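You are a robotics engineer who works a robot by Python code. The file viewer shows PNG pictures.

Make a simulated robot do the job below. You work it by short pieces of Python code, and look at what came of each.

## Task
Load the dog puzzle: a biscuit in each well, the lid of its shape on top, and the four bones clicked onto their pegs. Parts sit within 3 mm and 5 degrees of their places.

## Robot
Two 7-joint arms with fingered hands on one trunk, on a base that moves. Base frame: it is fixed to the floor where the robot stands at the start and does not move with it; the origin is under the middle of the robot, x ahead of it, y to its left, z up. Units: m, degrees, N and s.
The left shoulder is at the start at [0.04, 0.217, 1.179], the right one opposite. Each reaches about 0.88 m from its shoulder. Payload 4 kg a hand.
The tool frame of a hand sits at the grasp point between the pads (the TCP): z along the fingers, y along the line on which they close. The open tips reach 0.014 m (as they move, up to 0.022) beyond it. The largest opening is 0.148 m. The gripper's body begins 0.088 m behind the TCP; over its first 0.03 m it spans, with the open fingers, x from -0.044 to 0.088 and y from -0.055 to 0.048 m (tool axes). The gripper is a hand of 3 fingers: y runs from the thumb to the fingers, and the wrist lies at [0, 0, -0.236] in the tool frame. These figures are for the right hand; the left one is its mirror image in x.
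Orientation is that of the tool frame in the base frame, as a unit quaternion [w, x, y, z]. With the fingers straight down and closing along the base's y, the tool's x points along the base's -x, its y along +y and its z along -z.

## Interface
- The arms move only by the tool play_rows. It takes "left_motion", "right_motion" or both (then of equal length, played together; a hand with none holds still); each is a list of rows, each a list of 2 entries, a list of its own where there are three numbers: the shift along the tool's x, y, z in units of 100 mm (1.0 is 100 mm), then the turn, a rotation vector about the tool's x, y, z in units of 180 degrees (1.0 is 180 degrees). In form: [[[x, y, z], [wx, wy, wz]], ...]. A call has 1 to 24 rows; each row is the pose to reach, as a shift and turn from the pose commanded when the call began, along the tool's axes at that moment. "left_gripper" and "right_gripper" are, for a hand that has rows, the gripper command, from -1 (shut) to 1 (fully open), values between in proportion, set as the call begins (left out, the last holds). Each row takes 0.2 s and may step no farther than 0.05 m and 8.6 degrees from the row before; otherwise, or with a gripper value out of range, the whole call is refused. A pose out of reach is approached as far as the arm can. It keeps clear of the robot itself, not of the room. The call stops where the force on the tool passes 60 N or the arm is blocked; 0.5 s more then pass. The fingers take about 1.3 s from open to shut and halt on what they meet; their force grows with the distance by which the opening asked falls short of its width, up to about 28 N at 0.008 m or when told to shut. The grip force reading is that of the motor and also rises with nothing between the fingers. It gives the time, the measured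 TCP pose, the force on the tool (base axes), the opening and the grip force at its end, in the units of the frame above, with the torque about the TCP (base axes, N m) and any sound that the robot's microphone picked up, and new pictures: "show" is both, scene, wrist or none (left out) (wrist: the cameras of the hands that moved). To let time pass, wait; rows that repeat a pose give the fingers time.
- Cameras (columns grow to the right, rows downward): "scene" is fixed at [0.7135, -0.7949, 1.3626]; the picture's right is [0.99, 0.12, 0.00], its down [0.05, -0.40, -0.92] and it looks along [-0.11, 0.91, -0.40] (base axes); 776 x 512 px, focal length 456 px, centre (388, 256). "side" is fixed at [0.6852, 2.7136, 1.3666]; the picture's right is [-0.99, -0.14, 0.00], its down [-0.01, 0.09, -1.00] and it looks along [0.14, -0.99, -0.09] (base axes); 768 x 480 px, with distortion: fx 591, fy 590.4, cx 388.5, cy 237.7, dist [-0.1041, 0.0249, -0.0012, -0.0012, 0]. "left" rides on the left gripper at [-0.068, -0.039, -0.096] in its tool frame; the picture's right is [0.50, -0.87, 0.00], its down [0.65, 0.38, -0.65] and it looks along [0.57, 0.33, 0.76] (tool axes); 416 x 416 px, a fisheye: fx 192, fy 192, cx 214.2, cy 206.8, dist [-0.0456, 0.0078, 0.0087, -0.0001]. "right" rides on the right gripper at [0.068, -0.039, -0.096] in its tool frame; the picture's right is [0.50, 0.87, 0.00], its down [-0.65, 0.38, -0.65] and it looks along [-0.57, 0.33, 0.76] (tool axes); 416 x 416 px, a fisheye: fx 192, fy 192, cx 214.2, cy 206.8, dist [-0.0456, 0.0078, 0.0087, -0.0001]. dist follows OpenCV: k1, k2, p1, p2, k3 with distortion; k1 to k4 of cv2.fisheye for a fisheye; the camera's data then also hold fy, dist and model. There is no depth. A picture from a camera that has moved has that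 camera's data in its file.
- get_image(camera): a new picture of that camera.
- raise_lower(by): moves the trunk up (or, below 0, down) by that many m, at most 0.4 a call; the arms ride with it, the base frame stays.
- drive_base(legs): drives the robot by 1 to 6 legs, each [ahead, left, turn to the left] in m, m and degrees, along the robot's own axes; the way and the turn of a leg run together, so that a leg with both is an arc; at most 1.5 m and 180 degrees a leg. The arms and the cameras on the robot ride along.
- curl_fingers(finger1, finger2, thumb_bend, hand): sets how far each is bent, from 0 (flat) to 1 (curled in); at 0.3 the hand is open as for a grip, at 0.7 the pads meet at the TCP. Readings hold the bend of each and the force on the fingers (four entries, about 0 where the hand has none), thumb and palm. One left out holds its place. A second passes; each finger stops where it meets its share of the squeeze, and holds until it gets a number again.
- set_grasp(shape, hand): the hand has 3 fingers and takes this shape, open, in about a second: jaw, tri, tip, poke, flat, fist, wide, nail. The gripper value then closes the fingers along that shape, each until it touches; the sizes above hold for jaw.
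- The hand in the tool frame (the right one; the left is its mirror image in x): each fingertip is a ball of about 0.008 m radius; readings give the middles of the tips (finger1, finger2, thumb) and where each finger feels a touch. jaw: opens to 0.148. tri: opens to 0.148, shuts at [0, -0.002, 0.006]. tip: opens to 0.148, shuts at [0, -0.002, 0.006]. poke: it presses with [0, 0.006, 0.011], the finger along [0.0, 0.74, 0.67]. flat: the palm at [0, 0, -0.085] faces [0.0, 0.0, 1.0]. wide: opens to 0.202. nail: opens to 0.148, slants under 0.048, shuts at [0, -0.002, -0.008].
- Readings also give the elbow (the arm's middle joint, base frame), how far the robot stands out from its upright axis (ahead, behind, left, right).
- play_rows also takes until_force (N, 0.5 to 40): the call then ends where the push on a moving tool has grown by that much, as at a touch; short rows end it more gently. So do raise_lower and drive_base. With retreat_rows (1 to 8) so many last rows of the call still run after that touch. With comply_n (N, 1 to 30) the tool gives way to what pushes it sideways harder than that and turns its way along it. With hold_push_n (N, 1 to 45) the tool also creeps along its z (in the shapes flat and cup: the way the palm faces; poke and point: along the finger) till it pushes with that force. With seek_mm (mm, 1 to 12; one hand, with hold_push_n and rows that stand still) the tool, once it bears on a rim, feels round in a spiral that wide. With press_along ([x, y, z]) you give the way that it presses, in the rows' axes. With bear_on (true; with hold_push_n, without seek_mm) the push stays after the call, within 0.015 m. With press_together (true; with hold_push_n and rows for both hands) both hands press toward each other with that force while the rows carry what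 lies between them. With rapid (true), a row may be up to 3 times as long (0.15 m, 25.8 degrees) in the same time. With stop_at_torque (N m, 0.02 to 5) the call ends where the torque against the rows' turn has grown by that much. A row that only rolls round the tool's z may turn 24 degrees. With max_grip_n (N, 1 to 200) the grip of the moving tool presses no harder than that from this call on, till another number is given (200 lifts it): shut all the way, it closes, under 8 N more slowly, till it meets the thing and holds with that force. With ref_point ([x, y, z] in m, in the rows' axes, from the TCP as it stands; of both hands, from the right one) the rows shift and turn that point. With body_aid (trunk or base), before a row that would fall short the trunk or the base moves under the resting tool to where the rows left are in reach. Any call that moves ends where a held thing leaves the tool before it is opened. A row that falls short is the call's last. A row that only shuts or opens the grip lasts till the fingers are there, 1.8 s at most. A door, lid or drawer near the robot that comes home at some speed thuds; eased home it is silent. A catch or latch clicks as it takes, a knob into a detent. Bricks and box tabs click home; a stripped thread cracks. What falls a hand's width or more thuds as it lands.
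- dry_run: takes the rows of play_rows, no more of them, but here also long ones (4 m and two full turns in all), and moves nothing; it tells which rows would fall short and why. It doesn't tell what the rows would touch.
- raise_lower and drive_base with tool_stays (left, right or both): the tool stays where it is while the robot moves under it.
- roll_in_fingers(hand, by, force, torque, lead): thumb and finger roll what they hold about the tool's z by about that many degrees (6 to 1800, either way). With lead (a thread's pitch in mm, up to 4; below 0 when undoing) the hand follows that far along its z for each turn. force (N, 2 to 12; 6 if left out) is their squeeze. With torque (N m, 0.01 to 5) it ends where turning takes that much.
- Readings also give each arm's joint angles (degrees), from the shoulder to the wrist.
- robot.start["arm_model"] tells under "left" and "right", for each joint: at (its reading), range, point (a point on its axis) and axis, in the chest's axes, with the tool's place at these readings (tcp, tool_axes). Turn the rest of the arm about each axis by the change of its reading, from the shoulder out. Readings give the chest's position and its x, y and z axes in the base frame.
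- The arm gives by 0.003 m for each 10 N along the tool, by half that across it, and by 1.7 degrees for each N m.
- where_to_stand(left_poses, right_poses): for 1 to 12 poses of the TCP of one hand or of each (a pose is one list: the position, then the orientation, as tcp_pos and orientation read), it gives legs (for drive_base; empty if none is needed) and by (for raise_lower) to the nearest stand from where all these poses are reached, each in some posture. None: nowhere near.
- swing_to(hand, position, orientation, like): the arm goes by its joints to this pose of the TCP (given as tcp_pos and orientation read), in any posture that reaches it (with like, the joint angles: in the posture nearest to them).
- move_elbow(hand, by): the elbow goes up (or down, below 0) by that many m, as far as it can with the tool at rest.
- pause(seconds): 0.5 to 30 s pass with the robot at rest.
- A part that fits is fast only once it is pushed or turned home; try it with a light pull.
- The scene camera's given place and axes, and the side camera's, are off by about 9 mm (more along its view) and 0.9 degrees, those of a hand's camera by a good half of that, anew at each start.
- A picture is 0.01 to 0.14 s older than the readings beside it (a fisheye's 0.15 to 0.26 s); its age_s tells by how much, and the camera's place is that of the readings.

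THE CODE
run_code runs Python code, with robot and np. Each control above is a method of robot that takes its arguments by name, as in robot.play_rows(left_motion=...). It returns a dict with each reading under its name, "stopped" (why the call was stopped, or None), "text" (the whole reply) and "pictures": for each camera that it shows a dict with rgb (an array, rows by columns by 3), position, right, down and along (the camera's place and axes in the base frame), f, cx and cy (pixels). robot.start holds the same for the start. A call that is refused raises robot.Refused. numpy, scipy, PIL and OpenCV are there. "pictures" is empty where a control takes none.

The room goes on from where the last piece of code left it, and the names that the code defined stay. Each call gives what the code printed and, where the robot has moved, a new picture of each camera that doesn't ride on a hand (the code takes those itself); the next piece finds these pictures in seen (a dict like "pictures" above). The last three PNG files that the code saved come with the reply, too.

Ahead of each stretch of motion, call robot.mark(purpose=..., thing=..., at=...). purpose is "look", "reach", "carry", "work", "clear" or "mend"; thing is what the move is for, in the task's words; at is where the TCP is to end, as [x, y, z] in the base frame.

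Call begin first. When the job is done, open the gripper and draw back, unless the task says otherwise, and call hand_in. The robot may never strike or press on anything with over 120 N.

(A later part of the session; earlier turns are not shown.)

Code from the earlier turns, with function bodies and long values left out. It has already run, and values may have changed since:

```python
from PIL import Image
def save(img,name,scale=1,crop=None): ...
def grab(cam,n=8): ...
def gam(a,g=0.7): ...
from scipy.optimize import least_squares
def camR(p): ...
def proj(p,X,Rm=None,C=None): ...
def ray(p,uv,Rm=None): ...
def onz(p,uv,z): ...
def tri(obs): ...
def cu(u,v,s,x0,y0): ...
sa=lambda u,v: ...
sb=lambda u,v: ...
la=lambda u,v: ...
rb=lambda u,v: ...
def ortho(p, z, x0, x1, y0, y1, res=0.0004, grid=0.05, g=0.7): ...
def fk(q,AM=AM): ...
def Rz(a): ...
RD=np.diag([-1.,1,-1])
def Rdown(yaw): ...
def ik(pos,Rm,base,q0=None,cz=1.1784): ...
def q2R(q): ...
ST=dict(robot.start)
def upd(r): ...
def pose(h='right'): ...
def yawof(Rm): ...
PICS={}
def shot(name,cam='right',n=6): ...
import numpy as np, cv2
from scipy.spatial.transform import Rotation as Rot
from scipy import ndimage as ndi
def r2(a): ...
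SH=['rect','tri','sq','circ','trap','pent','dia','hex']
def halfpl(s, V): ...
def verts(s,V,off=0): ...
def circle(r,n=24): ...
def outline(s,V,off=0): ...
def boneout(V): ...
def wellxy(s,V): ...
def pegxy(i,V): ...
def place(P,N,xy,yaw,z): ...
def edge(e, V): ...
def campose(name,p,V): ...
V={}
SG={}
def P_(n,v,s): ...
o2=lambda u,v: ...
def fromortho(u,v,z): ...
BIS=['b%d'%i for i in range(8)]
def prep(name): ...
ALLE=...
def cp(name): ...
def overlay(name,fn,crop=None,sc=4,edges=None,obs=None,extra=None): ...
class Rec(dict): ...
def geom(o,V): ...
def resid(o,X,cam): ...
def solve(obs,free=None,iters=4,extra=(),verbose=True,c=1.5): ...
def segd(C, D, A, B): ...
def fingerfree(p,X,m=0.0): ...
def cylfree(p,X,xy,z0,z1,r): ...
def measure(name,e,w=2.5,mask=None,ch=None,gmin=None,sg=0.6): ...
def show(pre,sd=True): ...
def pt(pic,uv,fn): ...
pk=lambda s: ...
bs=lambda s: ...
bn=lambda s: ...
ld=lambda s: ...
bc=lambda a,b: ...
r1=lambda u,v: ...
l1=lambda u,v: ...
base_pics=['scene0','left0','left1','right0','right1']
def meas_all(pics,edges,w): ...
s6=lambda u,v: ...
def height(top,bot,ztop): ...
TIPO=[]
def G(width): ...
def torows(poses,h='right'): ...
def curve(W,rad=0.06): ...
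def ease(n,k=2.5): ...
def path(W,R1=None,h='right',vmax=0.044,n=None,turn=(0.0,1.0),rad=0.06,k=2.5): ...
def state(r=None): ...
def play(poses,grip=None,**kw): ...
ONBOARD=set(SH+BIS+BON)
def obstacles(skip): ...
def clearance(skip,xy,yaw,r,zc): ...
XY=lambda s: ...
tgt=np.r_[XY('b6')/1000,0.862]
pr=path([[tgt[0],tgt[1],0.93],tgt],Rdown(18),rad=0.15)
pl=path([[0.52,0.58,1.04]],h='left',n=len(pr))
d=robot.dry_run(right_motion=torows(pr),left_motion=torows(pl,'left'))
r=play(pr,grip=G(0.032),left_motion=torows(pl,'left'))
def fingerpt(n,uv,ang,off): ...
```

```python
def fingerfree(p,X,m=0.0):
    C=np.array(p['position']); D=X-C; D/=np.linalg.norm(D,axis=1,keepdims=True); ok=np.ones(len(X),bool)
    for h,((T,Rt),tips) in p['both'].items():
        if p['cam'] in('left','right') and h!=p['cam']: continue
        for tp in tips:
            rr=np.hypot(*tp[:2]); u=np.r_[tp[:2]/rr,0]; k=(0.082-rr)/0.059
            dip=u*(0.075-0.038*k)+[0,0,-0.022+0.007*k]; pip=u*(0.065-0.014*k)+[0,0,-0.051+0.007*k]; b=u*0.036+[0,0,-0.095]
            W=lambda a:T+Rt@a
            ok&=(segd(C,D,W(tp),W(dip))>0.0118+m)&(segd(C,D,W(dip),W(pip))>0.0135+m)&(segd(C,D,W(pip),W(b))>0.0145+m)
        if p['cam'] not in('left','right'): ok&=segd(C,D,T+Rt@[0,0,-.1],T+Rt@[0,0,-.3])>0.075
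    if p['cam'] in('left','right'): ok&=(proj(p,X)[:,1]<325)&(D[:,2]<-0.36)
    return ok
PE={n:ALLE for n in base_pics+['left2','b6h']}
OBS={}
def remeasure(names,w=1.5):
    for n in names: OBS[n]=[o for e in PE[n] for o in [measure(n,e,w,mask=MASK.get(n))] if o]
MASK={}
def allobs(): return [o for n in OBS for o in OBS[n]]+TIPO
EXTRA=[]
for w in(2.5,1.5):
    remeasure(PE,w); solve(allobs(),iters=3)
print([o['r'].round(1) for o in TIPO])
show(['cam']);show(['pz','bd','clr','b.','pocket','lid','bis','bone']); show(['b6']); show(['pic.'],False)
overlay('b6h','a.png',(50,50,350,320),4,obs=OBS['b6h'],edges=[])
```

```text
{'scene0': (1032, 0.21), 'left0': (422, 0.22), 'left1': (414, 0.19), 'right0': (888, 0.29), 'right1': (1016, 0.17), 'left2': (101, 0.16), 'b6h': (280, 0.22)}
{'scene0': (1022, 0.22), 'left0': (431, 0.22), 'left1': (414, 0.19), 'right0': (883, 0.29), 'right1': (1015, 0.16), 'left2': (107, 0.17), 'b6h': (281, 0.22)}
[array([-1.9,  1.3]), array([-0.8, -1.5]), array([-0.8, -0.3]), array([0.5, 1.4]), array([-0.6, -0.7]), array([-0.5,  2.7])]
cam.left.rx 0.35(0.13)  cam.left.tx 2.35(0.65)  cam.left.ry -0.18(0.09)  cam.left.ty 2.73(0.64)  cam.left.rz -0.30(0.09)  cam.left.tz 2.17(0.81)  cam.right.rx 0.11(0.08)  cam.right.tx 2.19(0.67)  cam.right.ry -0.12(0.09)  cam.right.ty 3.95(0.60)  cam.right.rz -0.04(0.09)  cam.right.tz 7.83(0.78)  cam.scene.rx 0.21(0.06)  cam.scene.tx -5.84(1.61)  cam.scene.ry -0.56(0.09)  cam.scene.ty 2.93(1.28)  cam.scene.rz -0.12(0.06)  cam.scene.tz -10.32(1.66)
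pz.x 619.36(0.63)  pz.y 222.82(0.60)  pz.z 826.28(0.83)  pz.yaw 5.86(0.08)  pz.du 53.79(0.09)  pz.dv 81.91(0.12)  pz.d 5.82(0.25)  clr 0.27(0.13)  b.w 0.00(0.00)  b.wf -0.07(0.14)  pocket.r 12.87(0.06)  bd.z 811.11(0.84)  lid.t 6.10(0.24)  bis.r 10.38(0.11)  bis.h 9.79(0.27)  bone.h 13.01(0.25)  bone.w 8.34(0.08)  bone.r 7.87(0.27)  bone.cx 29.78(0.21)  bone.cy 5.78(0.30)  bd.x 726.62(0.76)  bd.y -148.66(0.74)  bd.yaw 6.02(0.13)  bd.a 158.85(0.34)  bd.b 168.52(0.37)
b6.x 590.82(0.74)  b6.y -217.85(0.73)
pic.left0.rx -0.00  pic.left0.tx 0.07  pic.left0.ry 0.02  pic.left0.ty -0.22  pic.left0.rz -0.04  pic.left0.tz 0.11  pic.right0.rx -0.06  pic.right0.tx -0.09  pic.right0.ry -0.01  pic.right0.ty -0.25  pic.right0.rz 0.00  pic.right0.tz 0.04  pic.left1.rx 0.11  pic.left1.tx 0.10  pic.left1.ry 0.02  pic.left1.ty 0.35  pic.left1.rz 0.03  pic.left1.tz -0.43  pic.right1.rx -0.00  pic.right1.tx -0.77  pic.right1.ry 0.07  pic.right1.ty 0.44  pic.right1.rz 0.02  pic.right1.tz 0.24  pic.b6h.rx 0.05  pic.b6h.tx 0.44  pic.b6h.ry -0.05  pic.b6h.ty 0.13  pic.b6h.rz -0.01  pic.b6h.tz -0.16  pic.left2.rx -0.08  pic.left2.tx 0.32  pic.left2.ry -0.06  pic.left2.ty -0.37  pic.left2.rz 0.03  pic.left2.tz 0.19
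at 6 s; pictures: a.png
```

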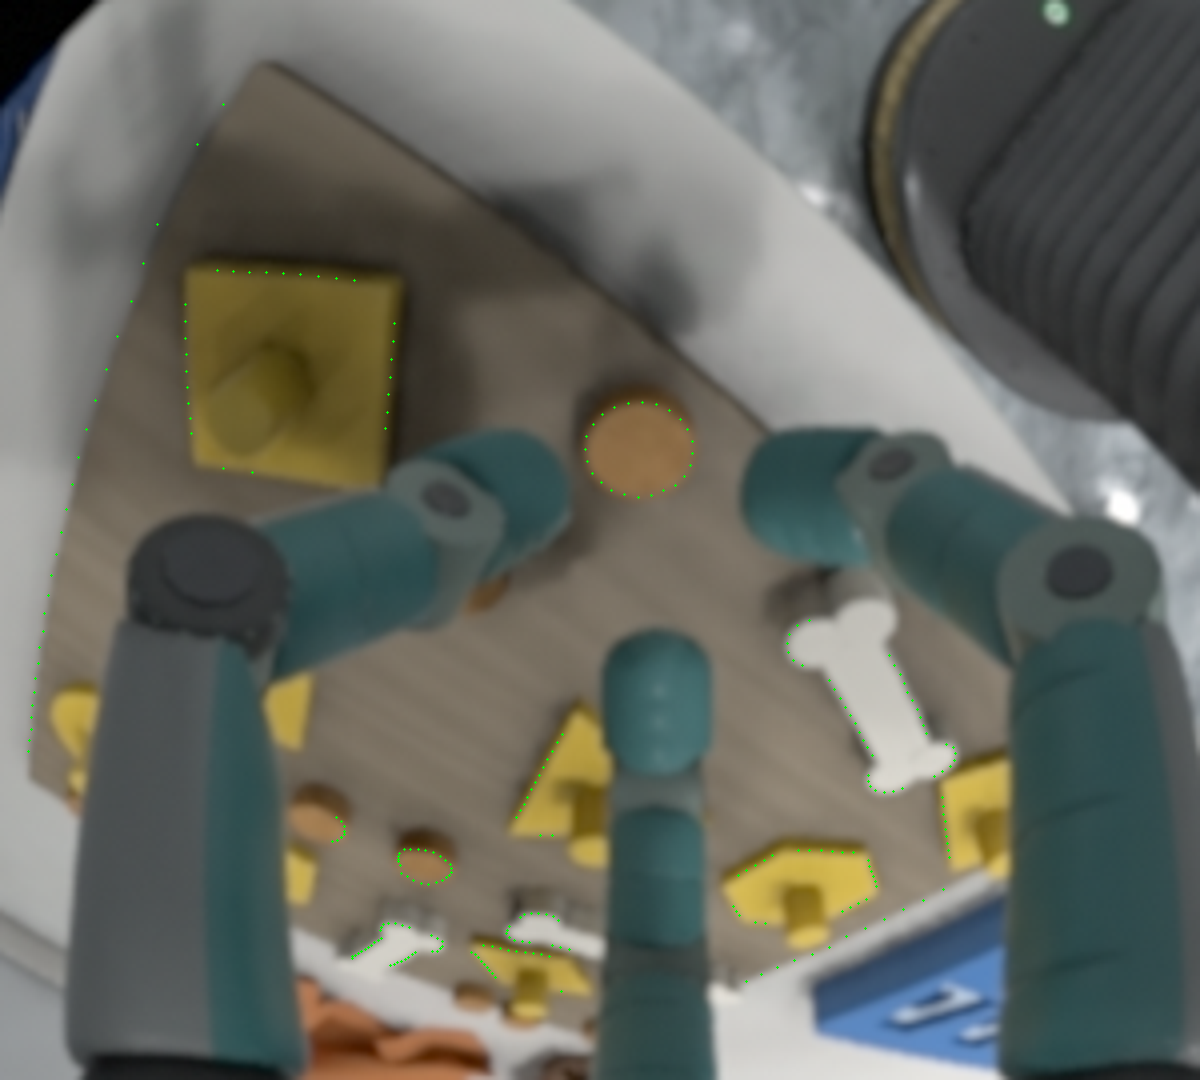

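```python
def corr(n): return np.array([V['pic.%s.t%s'%(n,a)] for a in 'xyz'])/1000
def descend(xy,zs,yaw=None,c=np.zeros(3),nlat=3):
    p0,R0=pose(); R1=R0 if yaw is None else Rdown(yaw); rv=Rot.from_matrix(R1@R0.T).as_rotvec(); out=[]
    for i,z in enumerate(zs):
        a=min(1,(i+1)/nlat); out.append((np.r_[p0[:2]+(np.array(xy)/1000-c[:2]-p0[:2])*a,z/1000-c[2]],Rot.from_rotvec(rv*a).as_matrix()@R0))
    return out
zs=[859,854,849,844,839,834,830.5,828.5,827.5,826.5,825.5,824.5,823.5,822.5,821.5]
r=play(descend(XY('b6'),zs,18,corr('b6h')),until_force=2.0)
shot('b6d'); prep('b6d'); overlay('b6d','a.png',(110,110,320,300),4,edges=[('bis','b6'),('lid','sq'),('bone','n3')])
```

```text
t 9.8 tcp [ 591.7 -218.1  824.1] yaw 17.72 tilt [0. 0.] F [-0.8, -0.4, 0.7] M [0.03, 0.01, -0.03] w 0.0317 g 0.1 stop stopped in row 15 (right hand): the force on the tool changed by as much as was asked; the commanded pose now lies on the row's line, as far along as the tool got
   tips [[20.1, 11.5, 6.0], [-19.9, 11.6, 5.8], [-0.4, -24.4, 4.8]] ff [0.0, 0.9, 0.0, 0.0, 0.1, 0.1] q [61.0, 88.3, -87.2, 131.5, -133.3, 84.3, 112.4] chest z 1.1791
    right_touch [None, [-0.0187, 0.011, 0.0144], None]
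    right joints allow a turn about the tool's z of [60.0, -280.0]
    stopped in row 15 (right hand) the force on the tool changed by as much as was asked; the commanded pose now lies on the row's line, as far along as the tool got
at 10 s; pictures: scene, side, a.png
```

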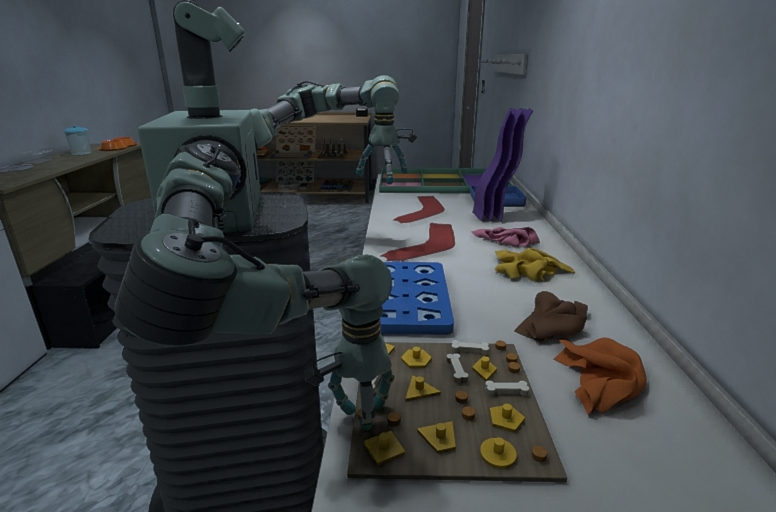

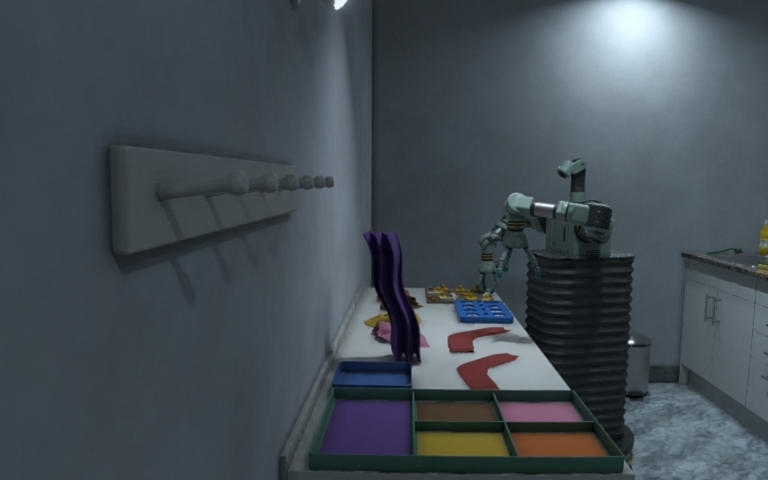

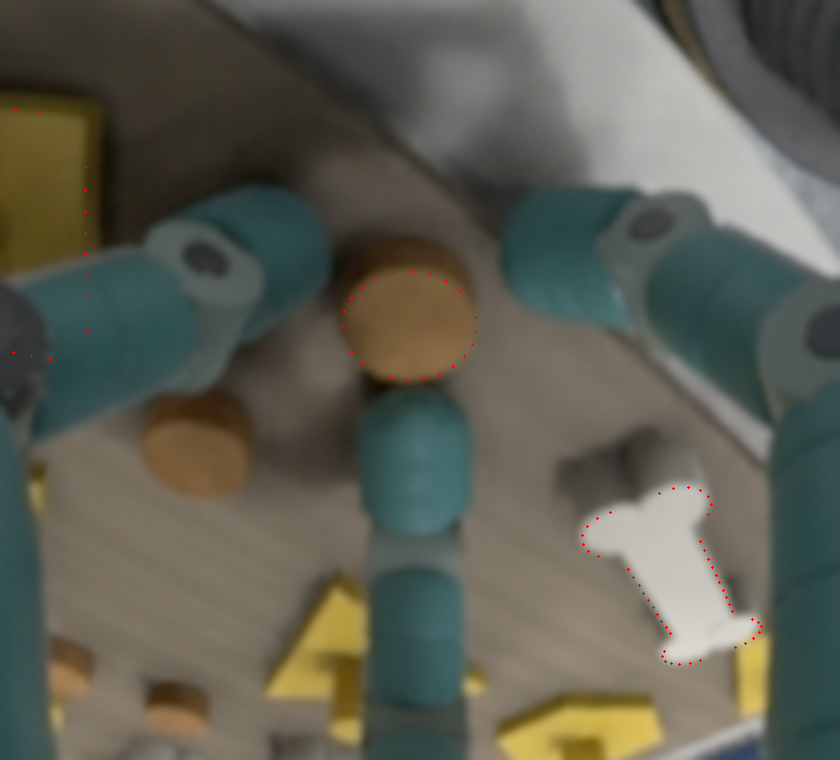

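```python
p0,R0=pose()
r=play([(p0+[0,0,0.0004],R0)],grip=-1,max_grip_n=8)
shot('b6g'); prep('b6g'); overlay('b6g','a.png',(110,110,320,300),4,edges=[('bis','b6'),('lid','sq'),('bone','n3')])
```

```text
t 10.7 tcp [ 590.7 -218.2  825.6] yaw 17.72 tilt [0.11 0.02] F [0.3, 1.2, 1.5] M [0.03, -0.01, 0.02] w 0.016 g 4.7 stop None
   tips [[17.9, 11.6, 6.5], [-14.9, 9.4, 5.7], [-0.2, -14.5, 5.7]] ff [0.8, 2.5, 0.0, 0.0, 1.1, 0.1] q [61.1, 88.3, -87.2, 131.4, -133.3, 84.4, 112.3] chest z 1.1791
    right_touch [[0.0111, 0.0088, 0.0089], [-0.012, 0.0066, 0.0134], [0.0006, -0.0097, 0.0083]]
    right joints allow a turn about the tool's z of [60.0, -280.0]
at 11 s; pictures: scene, side, a.png
```

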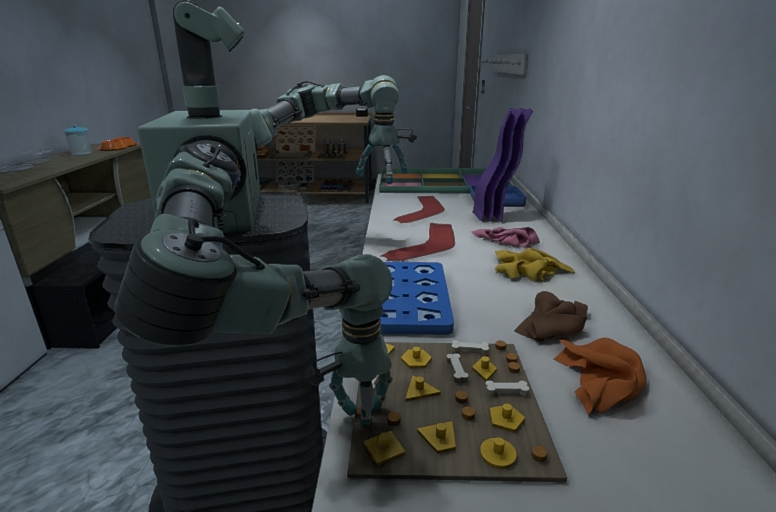

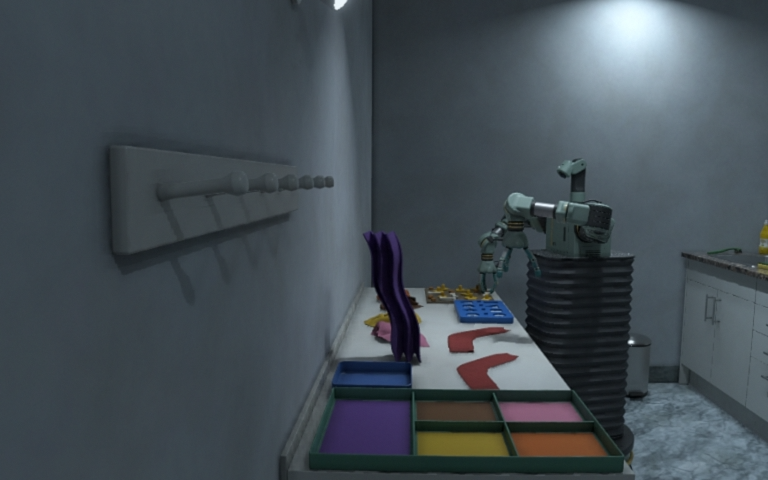

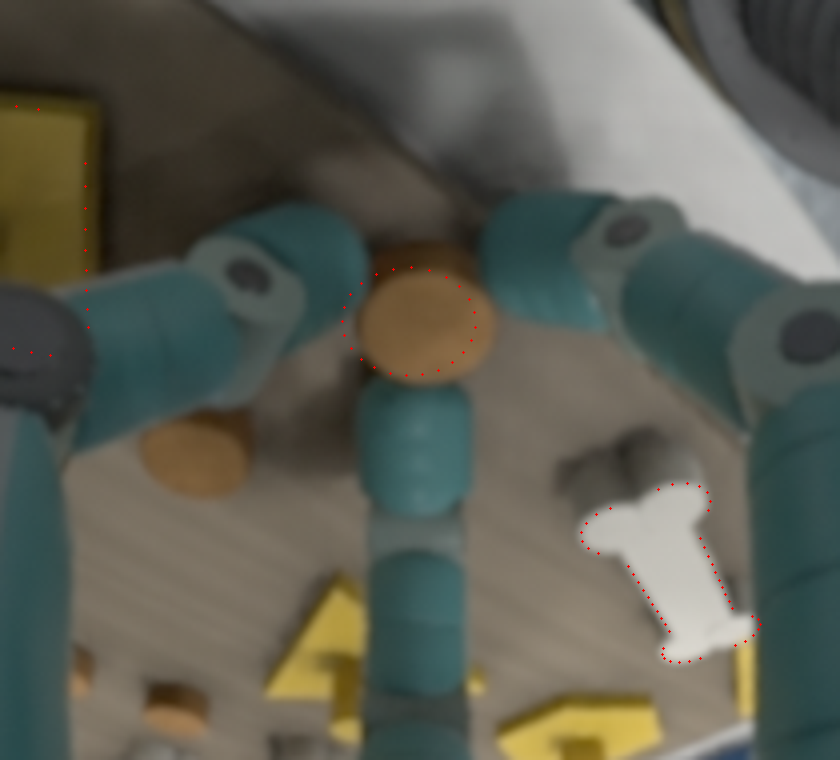

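```python
def circum(tips):
    T=np.array(tips)[:,:2]*1000; A=2*(T[1:]-T[0]); b=(T[1:]**2).sum(1)-(T[0]**2).sum(); c=np.linalg.solve(A,b); return c,np.linalg.norm(T[0]-c)
def carry(xy,z,yaw,ztr=0.885,grip=None,**kw):
    p0,R0=pose(); xy=np.array(xy)/1000
    return play(path([[p0[0],p0[1],ztr],[*xy,ztr],[*xy,z/1000]],Rdown(yaw),turn=(0.12,0.92),rad=0.07),grip,**kw)
c,rr=circum(ST['right_fingertips']); print(c,rr)
xy=wellxy('rect',V)-(Rdown(18)@np.r_[c,0])[:2]
robot.mark(purpose='carry',thing='biscuit',at=[*map(float,xy/1000),0.842])
r=carry(xy,852,18)
print(circum(ST['right_fingertips']))
shot('w0h'); prep('w0h'); overlay('w0h','a.png',(40,40,380,330),3.5)
```

```text
[1.9821 3.3128] 17.945973167109845
t 14.2 tcp [580.6  92.2 850.6] yaw 18.06 tilt [-0.02  0.11] F [0.6, -0.4, -0.5] M [0.0, 0.05, -0.01] w 0.0188 g 5.6 stop None
   tips [[15.1, 9.2, 4.8], [-13.2, 6.7, 4.9], [-0.1, -14.5, 5.3]] ff [4.7, 3.6, 0.1, 0.0, 3.7, 0.1] q [70.0, 33.5, -84.3, 126.7, -146.2, 117.1, 142.2] chest z 1.1768
    right_touch [[0.0105, 0.0063, 0.0051], [-0.0109, 0.0062, 0.0054], [0.0002, -0.0077, 0.005]]
    right joints allow a turn about the tool's z of [40.0, -350.0]
(array([1.5492, 1.1665]), np.float64(15.753086983032492))
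at 14 s; pictures: scene, side, a.png
```

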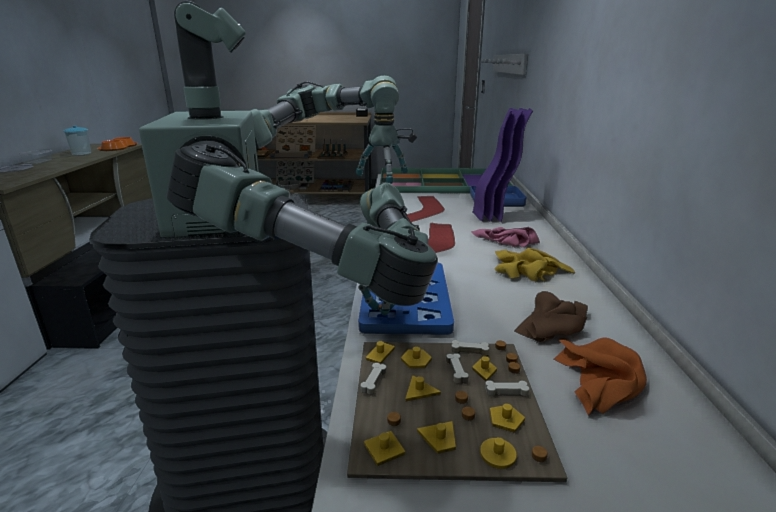

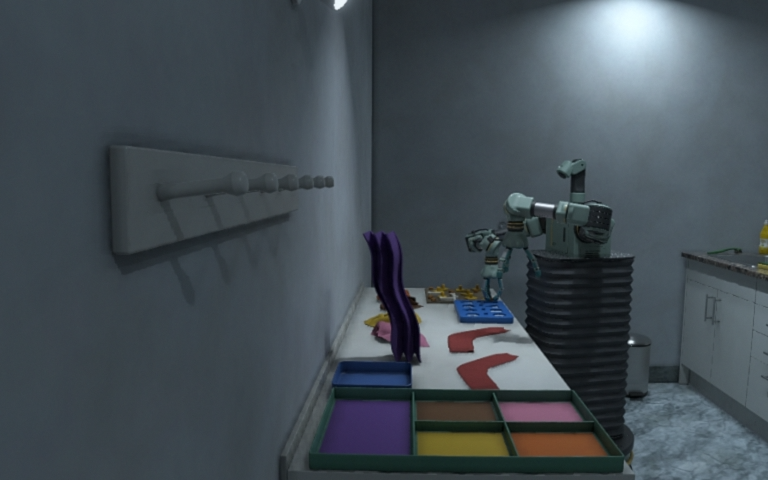

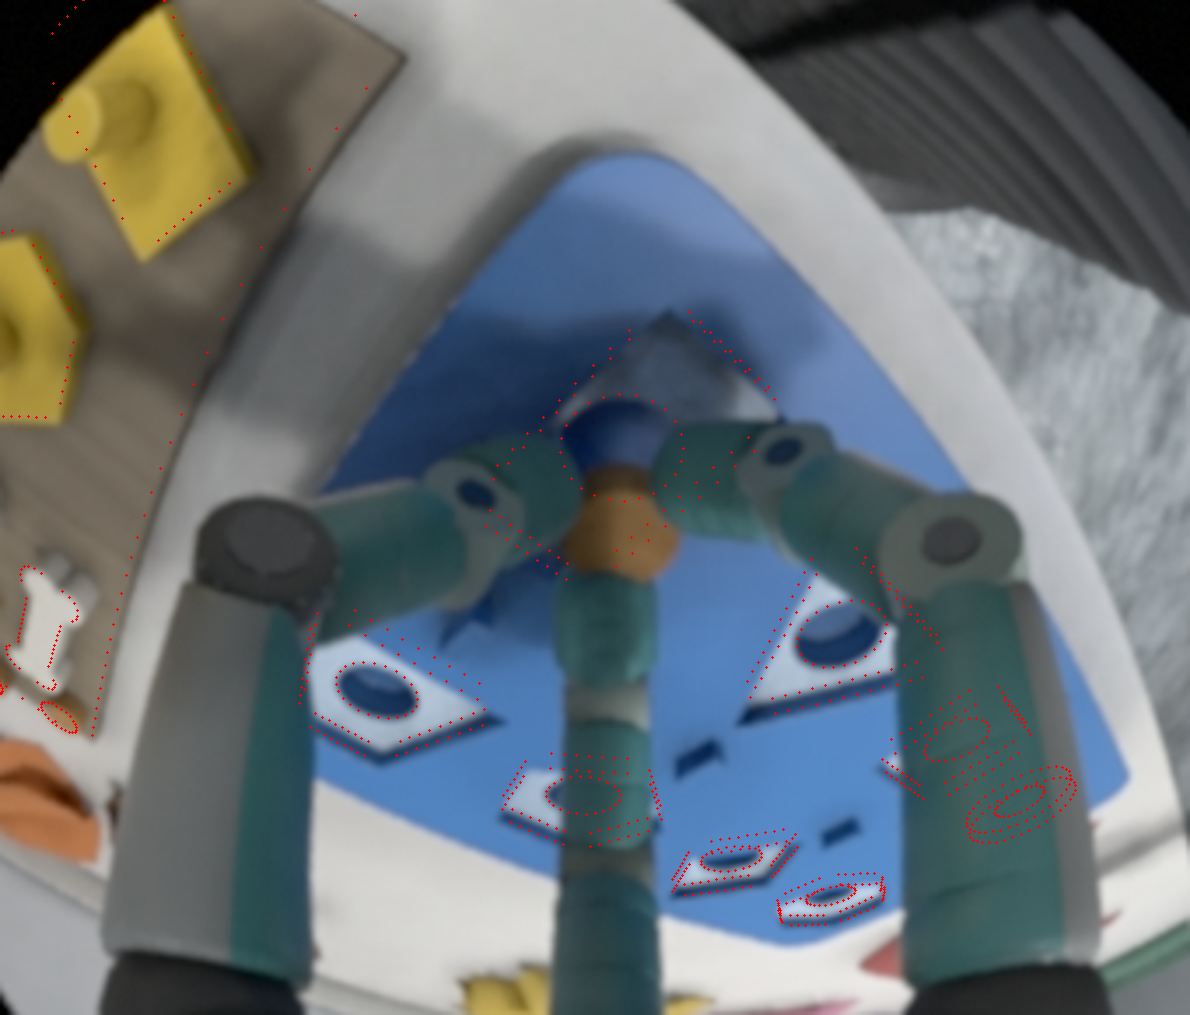

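```python
lib4=r'''
def tcppose(n,V):
    p=PICS[n]; w=np.array([V['pic.%s.r%s'%(n,a)] for a in 'xyz']); t=np.array([V['pic.%s.t%s'%(n,a)] for a in 'xyz'])
    return p['tcp']+t/1000, Rot.from_rotvec(np.radians(w)).as_matrix()@p['Rt']
def heldpose(key,n,V):
    # top face of a held part: origin (m) and axes; its parameters are in the hand's upright frame
    T,Rt=tcppose(n,V); U=Rt@RD
    return T+U@np.array([V[key+'.x'],V[key+'.y'],V[key+'.z']])/1000, U@Rot.from_euler('zyx',[V[key+'.yaw'],V[key+'.ry'],V[key+'.rx']],degrees=True).as_matrix()
def shape_of(s,V): return outline(s,V) if s in SH else circle(V['bis.r'],36) if s in BIS else boneout(V)
edge0=globals().get('edge0',edge)
def edge(e,V):
    if e[0]=='held':
        key,s,n=e[1]; P,N=shape_of(s,V); o,M=heldpose(key,n,V); z=np.zeros(len(P))
        return o+np.c_[P,z]@M.T/1000, np.c_[N,z]@M.T
    return edge0(e,V)
def prep(name):
    p=PICS[name]; p['R0']=camR(p)
    if p['cam'] in('left','right') and 'pic.%s.rx'%name not in V:
        for a in 'xyz': P_('pic.%s.r%s'%(name,a),0,0.15); P_('pic.%s.t%s'%(name,a),0,0.8)
def colorok(n,X,N,test,d=1.2):
    p=cp(n); uv=proj(p,X-N*d/1000); im=PICS[n]['rgb']
    c=np.stack([ndi.map_coordinates(im[...,i],[uv[:,1],uv[:,0]],order=1,mode='nearest') for i in range(3)],1); return test(c)
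def curedges():
    E=[('board','')]
    for s in ONBOARD: E.append(('lid',s) if s in SH else ('bis',s) if s in BIS else ('bone',s))
    for s in SH:
        if s not in LIDDED: E+=[('wtop',s),('wfloor',s)]+([('pocket',s)] if s not in FILLED else [])
    return E
'''
open('lib4.py','w').write(lib4); exec(lib4)
LIDDED=set(); FILLED=set()
for k in V:
    if k.startswith('pic.'): SG[k]=(0,0.15 if k[-2]=='r' else 0.8)
ONBOARD.discard('b6')
PE['b6d']=ALLE; PE['b6g']=curedges(); PE['w0h']=curedges()
EXTRA=[lambda V:(tcppose('b6d',V)[0][2]*1000-14.2-V['bd.z'])/0.4]
SG['bis.h']=(10,.7)
for w in(4,2.5,1.5):
    remeasure(['b6d','b6g','w0h'],w); solve(allobs(),iters=2,extra=EXTRA)
print([o['r'].round(1) for o in TIPO])
show(['cam']);show(['pz','bd','clr','b.','pocket','lid','bis','bone']); show(['b6']); show(['pic.b6','pic.w0'],False)
overlay('w0h','a.png',(40,40,380,330),3.5,obs=OBS['w0h'],edges=[])
save(np.hstack([gam(PICS[n]['rgb'][140:240,165:265]) for n in('b6d','b6g','w0h')]),'b.png',5)
```

```text
{'scene0': (1022, 0.21), 'left0': (431, 0.22), 'left1': (414, 0.19), 'right0': (883, 0.29), 'right1': (1015, 0.16), 'left2': (107, 0.17), 'b6h': (281, 0.22), 'b6d': (153, 0.28), 'b6g': (135, 0.25), 'w0h': (276, 0.4)}
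{'scene0': (1022, 0.21), 'left0': (431, 0.23), 'left1': (414, 0.19), 'right0': (883, 0.29), 'right1': (1015, 0.15), 'left2': (107, 0.18), 'b6h': (281, 0.21), 'b6d': (154, 0.18), 'b6g': (136, 0.2), 'w0h': (262, 0.28)}
{'scene0': (1022, 0.21), 'left0': (431, 0.23), 'left1': (414, 0.18), 'right0': (883, 0.29), 'right1': (1015, 0.15), 'left2': (107, 0.17), 'b6h': (281, 0.21), 'b6d': (154, 0.17), 'b6g': (136, 0.2), 'w0h': (262, 0.28)}
[array([-2.3,  1.5]), array([-0.8, -1.6]), array([-0.6, -0. ]), array([0.6, 1.3]), array([-0.5, -0.7]), array([-0.2,  2.7])]
cam.left.rx 0.32(0.15)  cam.left.tx 2.17(0.69)  cam.left.ry -0.17(0.12)  cam.left.ty 2.68(0.64)  cam.left.rz -0.30(0.11)  cam.left.tz 2.28(0.76)  cam.right.rx 0.08(0.08)  cam.right.tx 2.49(0.67)  cam.right.ry -0.21(0.09)  cam.right.ty 3.85(0.53)  cam.right.rz -0.04(0.09)  cam.right.tz 7.47(0.58)  cam.scene.rx 0.19(0.05)  cam.scene.tx -5.04(1.65)  cam.scene.ry -0.59(0.09)  cam.scene.ty 2.45(1.16)  cam.scene.rz -0.14(0.07)  cam.scene.tz -12.09(1.66)
pz.x 619.52(0.67)  pz.y 223.02(0.63)  pz.z 826.34(0.58)  pz.yaw 5.86(0.09)  pz.du 53.83(0.09)  pz.dv 81.90(0.13)  pz.d 6.09(0.22)  clr 0.34(0.12)  b.w 0.00(0.00)  b.wf -0.12(0.13)  pocket.r 12.85(0.06)  bd.z 810.52(0.51)  lid.t 6.35(0.24)  bis.r 10.41(0.10)  bis.h 10.23(0.30)  bone.h 13.18(0.25)  bone.w 8.34(0.07)  bone.r 7.88(0.22)  bone.cx 29.89(0.17)  bone.cy 5.78(0.25)  bd.x 727.32(0.77)  bd.y -148.60(0.73)  bd.yaw 6.01(0.13)  bd.a 159.30(0.34)  bd.b 168.86(0.35)
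b6.x 590.95(0.74)  b6.y -218.03(0.72)
pic.b6h.rx 0.03  pic.b6h.tx 0.89  pic.b6h.ry -0.02  pic.b6h.ty 0.14  pic.b6h.rz 0.05  pic.b6h.tz -0.59  pic.b6d.rx 0.05  pic.b6d.tx 0.24  pic.b6d.ry -0.06  pic.b6d.ty 0.07  pic.b6d.rz 0.01  pic.b6d.tz 0.64  pic.b6g.rx 0.02  pic.b6g.tx -0.22  pic.b6g.ry 0.02  pic.b6g.ty -0.15  pic.b6g.rz -0.06  pic.b6g.tz 0.22  pic.w0h.rx -0.04  pic.w0h.tx -1.22  pic.w0h.ry -0.00  pic.w0h.ty -0.04  pic.w0h.rz -0.18  pic.w0h.tz -0.04
at 14 s; pictures: a.png, b.png
```

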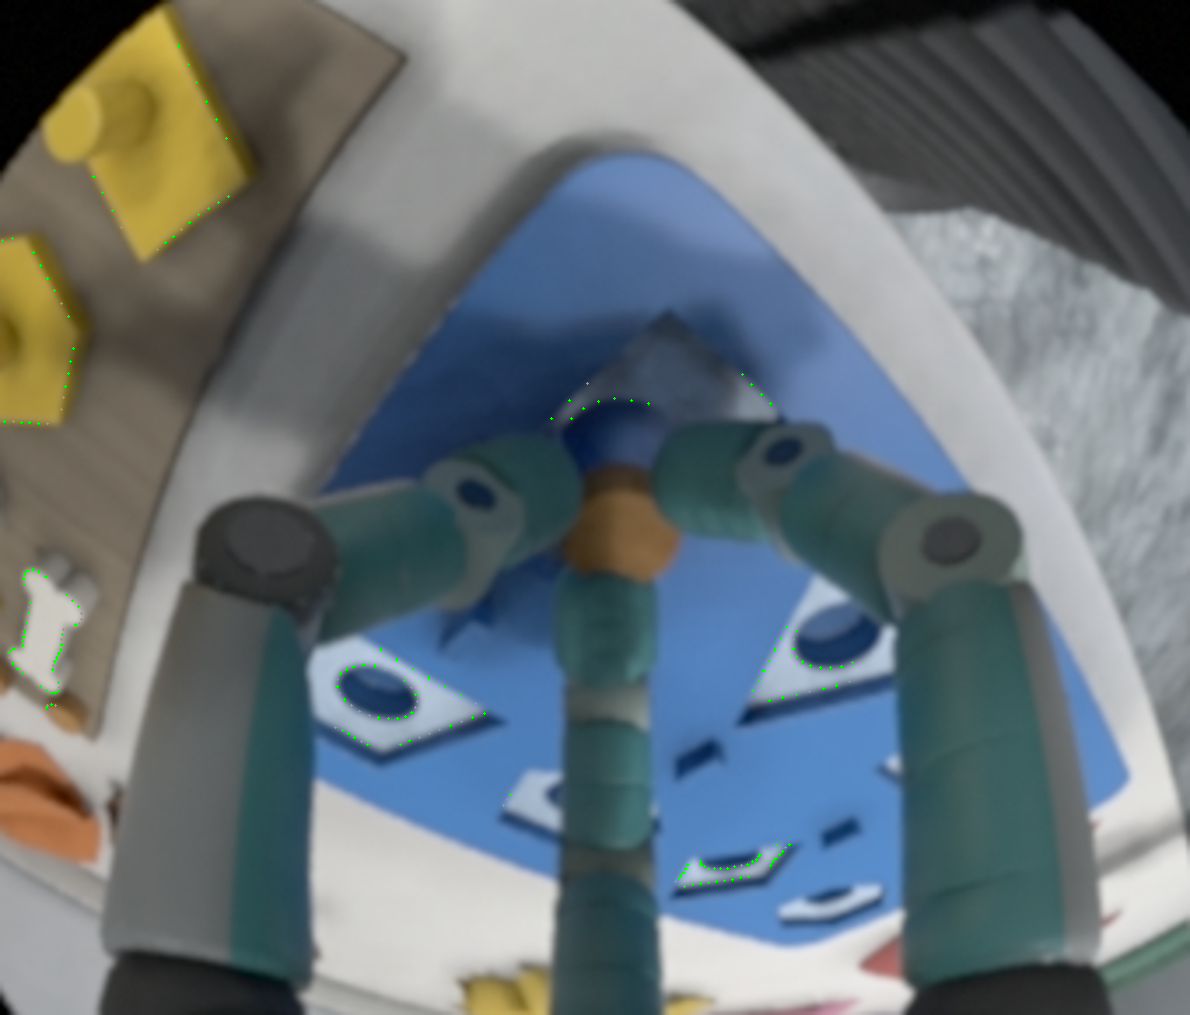

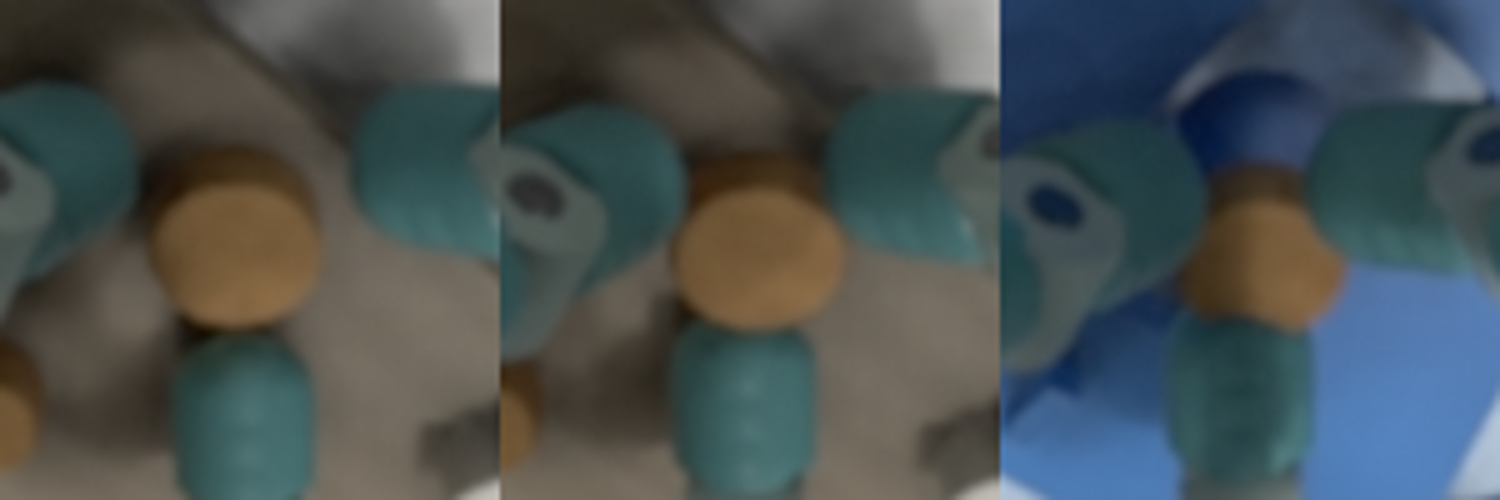

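```python
def newheld(key,x,y,z,yaw=0,sz=0.3,st=0.5,syaw=10):
    P_(key+'.x',x,3);P_(key+'.y',y,3);P_(key+'.z',z,sz);P_(key+'.yaw',yaw,syaw);P_(key+'.rx',0,st);P_(key+'.ry',0,st)
def heldbis(n,key,z,s='b0',fn='a.png'):
    c,_=circum(PICS[n]['tips']); newheld(key,-c[0],c[1],z,st=1e-3,sz=1e-3)
    p=cp(n); im=PICS[n]['rgb']; x0,x1,y0,y1=180,250,155,225
    uu,vv=np.meshgrid(np.arange(x0,x1),np.arange(y0,y1)); D=ray(p,np.stack([uu,vv],-1).astype(float)); C=p['position']; I=im[y0:y1,x0:x1]
    org=(I[...,0]-I[...,2])/(I.sum(-1)+10)          # orange: about +0.3, fingers and puzzle below 0
    teal=((I[...,1]-I[...,0])/(I.sum(-1)+10)>0.02)&((I[...,2]-I[...,1])/(I.sum(-1)+10)<0.07)
    teal=ndi.binary_opening(teal,iterations=2); wgt=~ndi.binary_dilation(teal,iterations=2)
    def sil(x):
        V[key+'.x'],V[key+'.y']=x[:2]; o,M=heldpose(key,n,V); d=1e9
        for h in np.linspace(0,9.5,8):
            Q=C+D*((o[2]-h/1000-C[2])/D[...,2])[...,None]; d=np.minimum(d,np.hypot(Q[...,0]-o[0],Q[...,1]-o[1])*1000-10.7)
        return ndi.gaussian_filter(np.clip(.5-d/0.65,0,1),1.2)
    def f(x):
        a=sil(x)[wgt]; A=np.c_[a,1-a]; y=np.clip(org[wgt],-.12,.2); return A@np.linalg.lstsq(A,y,rcond=None)[0]-y
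    s_=least_squares(f,[-c[0],c[1]],diff_step=None,x_scale=1,loss='soft_l1',f_scale=.05,jac='3-point'); sil(s_.x)
    o,M=heldpose(key,n,V); print('held',s_.x.round(2),'by tips',np.round([-c[0],c[1]],2))
    X=edge(('held',(key,s,n)),V)[0]
    return o,np.vstack([X,X-[0,0,0.0095]])
zt=V['bd.z']+V['bis.h']-tcppose('b6g',V)[0][2]*1000; print(zt)
o,ex=heldbis('w0h','h0',zt)
print('biscuit',o*1000,'well',wellxy('rect',V), 'tcp',tcppose('w0h',V)[0]*1000)
overlay('w0h','a.png',(165,130,265,230),7,edges=[('pocket','rect')],extra=ex)
```

```text
-5.06362908635424
held [3.82 5.52] by tips [-1.55  1.17]
biscuit [581.3175  98.5859 845.5026] well [578.5214  95.3107] tcp [579.3773  92.1559 850.558 ]
at 14 s; pictures: a.png
```

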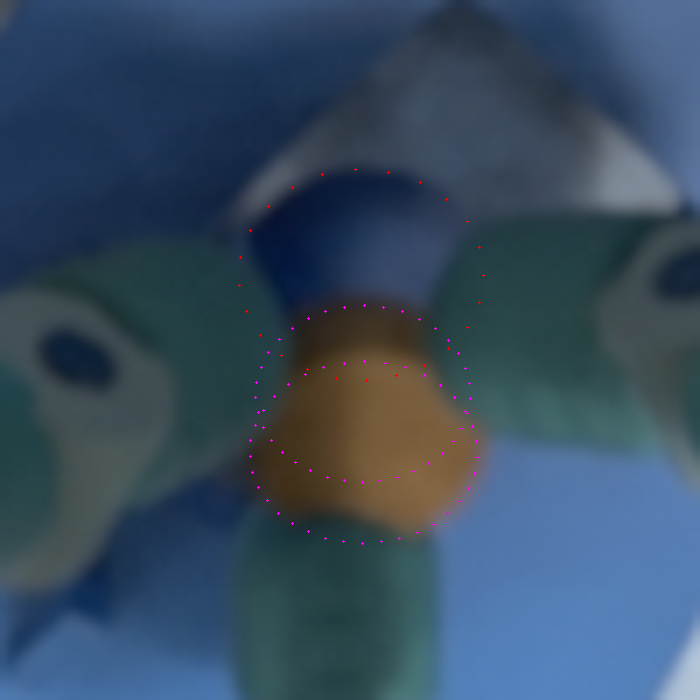

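```python
_ff=fingerfree
def measure_nf(n,e,w,**kw):
    global fingerfree
    fingerfree=lambda p,X,m=0:np.ones(len(X),bool)
    try: return measure(n,e,w,**kw)
    finally: fingerfree=_ff
isorange=lambda c:(c[:,0]-c[:,2])/(c.sum(1)+10)>0.10
isteal=lambda c:((c[:,1]-c[:,0])/(c.sum(1)+10)>0.0)&((c[:,2]-c[:,1])/(c.sum(1)+10)<0.06)
def heldbis(n,key,z,s='b0'):
    c,_=circum(PICS[n]['tips']); x0=np.array([-c[0],c[1]+0.9]); newheld(key,*x0,z,st=1e-3,sz=0.7,syaw=1e-3); e=('held',(key,s,n))
    for w in(4,3,2,2):
        X,N=edge(e,V); ok=colorok(n,X,N,isorange,2.0)&~colorok(n,X,N,isteal,-2.5)
        o=measure_nf(n,e,w,mask=lambda p,X:ok,ch=[1,0,-.5],gmin=2)
        if o is None: print('no edges'); break
        solve([o],free=lambda k:k.startswith(key+'.'),iters=2,verbose=False,extra=[lambda V:(np.array([V[key+'.x'],V[key+'.y']])-x0)/2.0])
    print('held',[round(V[key+a],2) for a in('.x','.y','.z')],'by tips',x0.round(2),'n',len(o['idx']) if o else 0)
    return heldpose(key,n,V)[0],o
o,ob=heldbis('b6g','hg',zt)
i1=overlay('b6g',None,(175,150,255,230),7,edges=[('held',('hg','b0','b6g'))],obs=[ob])
o,ob=heldbis('w0h','h0',zt+1)
print('biscuit',o*1000,'well',wellxy('rect',V))
i2=overlay('w0h',None,(175,150,255,230),7,edges=[('held',('h0','b0','w0h'))],obs=[ob])
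Image.fromarray(np.hstack([np.array(i1),np.array(i2)])).save('a.png')
```

```text
held [np.float64(-0.75), np.float64(3.25), np.float64(-4.64)] by tips [-1.98  4.21] n 20
held [np.float64(-1.91), np.float64(1.32), np.float64(-4.05)] by tips [-1.55  2.07] n 8
biscuit [577.1568  92.8315 846.5047] well [578.5214  95.3107]
at 14 s; pictures: a.png
```

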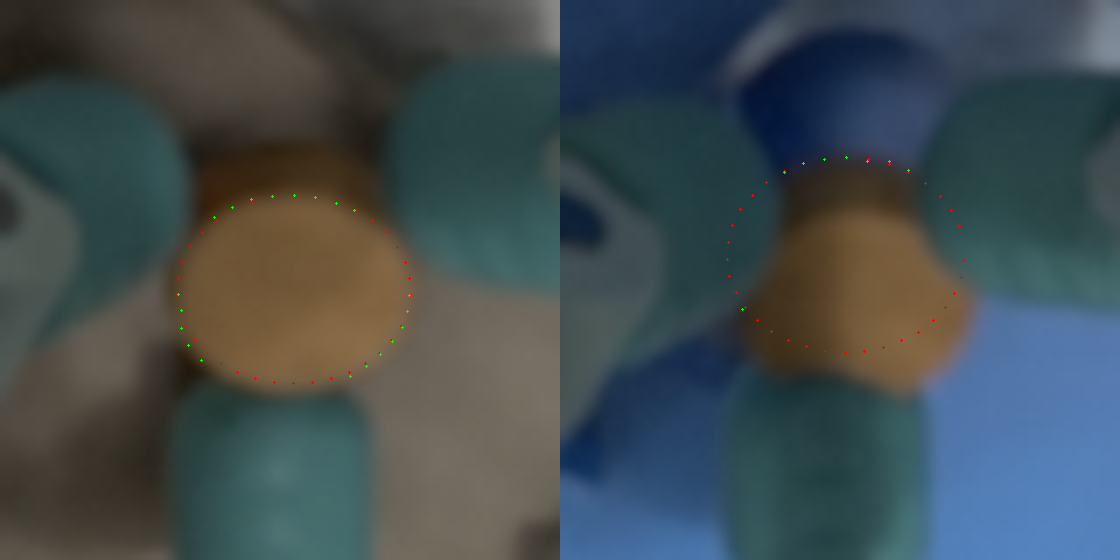

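```python
for n,p in PICS.items():
    if p['cam']=='right': print(n,(p['Rt'].T@(p['position']-p['tcp'])*1000).round(2),np.degrees(Rot.from_matrix(p['Rt'].T@p['R0']).as_rotvec()).round(2),p['age_s'])
g=robot.get_image(camera='right'); print({k:v for k,v in g.items() if k!='pictures'}, g['pictures']['right']['position'],PICS['w0h']['position'])
```

```text
right0 [ 69.07 -39.16 -96.88] [-37.22 -21.31  57.49] 0.233
right1 [ 67.13 -38.61 -96.38] [-36.91 -21.51  57.46] 0.243
b6h [ 67.47 -39.44 -96.38] [-36.98 -21.35  57.46] 0.249
b6d [ 68.84 -39.   -96.2 ] [-36.96 -21.55  57.36] 0.253
b6g [ 67.38 -39.01 -95.32] [-36.94 -21.45  57.37] 0.237
w0h [ 65.36 -38.76 -96.  ] [-36.96 -21.3   57.11] 0.24
{'stopped': None, 'text': 'taken', 'taken': ''} [0.5305 0.0349 0.9465] [0.5305 0.0349 0.9465]
at 14 s; pictures: none, as the robot has not moved
```

```python
def mount(h):
    s_=0.6543; c_=np.sqrt(1-s_*s_); al=np.array([-.8660*s_,.5*s_,c_]); ri=np.array([.5,.8660,0]); t=np.array([0.0676,-0.039,-0.096])
    if h=='left': al=al*[-1,1,1]; ri=ri*[1,-1,1]; t=t*[-1,1,1]
    return t,np.array([ri,np.cross(al,ri),al]).T
print(np.degrees(Rot.from_matrix(mount('right')[1]).as_rotvec()))
def prep(name):
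    p=PICS[name]; p['R0']=camR(p)
    if p['cam'] in('left','right'):
        if 'tcp_read' not in p: p['tcp_read'],p['Rt_read']=p['tcp'],p['Rt']
        t,M=mount(p['cam']); Rt=Rot.from_matrix(p['R0']@M.T).as_matrix(); p['Rt']=Rt; p['tcp']=np.array(p['position'])-Rt@t; p['both'][p['cam']]=((p['tcp'],Rt),p['tips'])
        if 'pic.%s.rx'%name not in V:
            for a in 'xyz': P_('pic.%s.r%s'%(name,a),0,0.15); P_('pic.%s.t%s'%(name,a),0,0.8)
for n in PICS: prep(n)
for w in(1.5,):
    solve(allobs(),iters=2,extra=EXTRA,verbose=False); remeasure(PE,w); solve(allobs(),iters=2,extra=EXTRA)
print([o['r'].round(1) for o in TIPO])
show(['cam.r']);show(['pz','bd','clr','b.','pocket','lid','bis','bone']); show(['b6'])
for n in('right0','right1','b6h','b6d','b6g','w0h'): print(n,'fit',(tcppose(n,V)[0]*1000).round(1),'pic',(PICS[n]['tcp']*1000).round(1),'read',(PICS[n]['tcp_read']*1000).round(1))
zt=V['bd.z']+V['bis.h']-tcppose('b6g',V)[0][2]*1000; print(zt)
o,ob=heldbis('b6g','hg',zt)
i1=overlay('b6g',None,(175,150,255,230),7,edges=[('held',('hg','b0','b6g'))],obs=[ob])
o,ob=heldbis('w0h','h0',zt+1)
print('biscuit',o*1000,'well',wellxy('rect',V))
i2=overlay('w0h',None,(175,150,255,230),7,edges=[('held',('h0','b0','w0h'))],obs=[ob])
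Image.fromarray(np.hstack([np.array(i1),np.array(i2)])).save('a.png')
```

```text
[-37.0007 -21.362   57.3397]
{'scene0': (1017, 0.21), 'left0': (419, 0.23), 'left1': (415, 0.18), 'right0': (913, 0.3), 'right1': (1011, 0.16), 'left2': (107, 0.17), 'b6h': (278, 0.21), 'b6d': (161, 0.18), 'b6g': (135, 0.2), 'w0h': (266, 0.28)}
[array([-2.2,  2. ]), array([-1.1, -1.4]), array([-0.8, -0. ]), array([1.6, 1.2]), array([-0.3, -1.2]), array([-1. ,  2.6])]
cam.right.rx 0.08(0.08)  cam.right.tx 2.17(0.67)  cam.right.ry -0.21(0.09)  cam.right.ty 4.35(0.53)  cam.right.rz -0.05(0.09)  cam.right.tz 7.69(0.58)
pz.x 619.91(0.67)  pz.y 222.94(0.63)  pz.z 826.48(0.58)  pz.yaw 5.88(0.09)  pz.du 53.79(0.09)  pz.dv 81.83(0.13)  pz.d 6.10(0.23)  clr 0.36(0.13)  b.w 0.00(0.00)  b.wf -0.15(0.13)  pocket.r 12.84(0.06)  bd.z 810.69(0.51)  lid.t 6.33(0.24)  bis.r 10.41(0.10)  bis.h 10.21(0.30)  bone.h 13.15(0.25)  bone.w 8.32(0.07)  bone.r 7.86(0.21)  bone.cx 29.89(0.17)  bone.cy 5.78(0.24)  bd.x 727.76(0.77)  bd.y -148.45(0.73)  bd.yaw 6.03(0.13)  bd.a 159.21(0.34)  bd.b 168.79(0.35)
b6.x 591.48(0.74)  b6.y -217.89(0.72)
right0 fit [ 404.3 -202.7 1080.9] pic [ 404.4 -202.5 1081. ] read [ 405.7 -202.6 1079.9]
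right1 fit [ 643.4   19.8 1080.2] pic [ 644.1   18.9 1080.3] read [ 643.5   18.7 1079.9]
b6h fit [ 589.8 -217.   863.3] pic [ 588.9 -217.2  863.9] read [ 588.6 -216.7  863.6]
b6d fit [ 591.  -218.6  825. ] pic [ 590.9 -218.7  824.4] read [ 591.7 -218.1  824.1]
b6g fit [ 590.8 -218.5  825.1] pic [ 591.1 -218.3  824.9] read [ 590.7 -218.2  825.6]
w0h fit [581.1  93.  850.4] pic [582.4  93.2 850.5] read [580.6  92.2 850.6]
-4.169857153282919
held [np.float64(-0.51), np.float64(3.43), np.float64(-3.72)] by tips [-1.98  4.21] n 20
held [np.float64(0.14), np.float64(4.14), np.float64(-2.51)] by tips [-1.55  2.07] n 17
biscuit [579.966   97.0234 847.8763] well [578.9659  95.3293]
at 14 s; pictures: a.png
```

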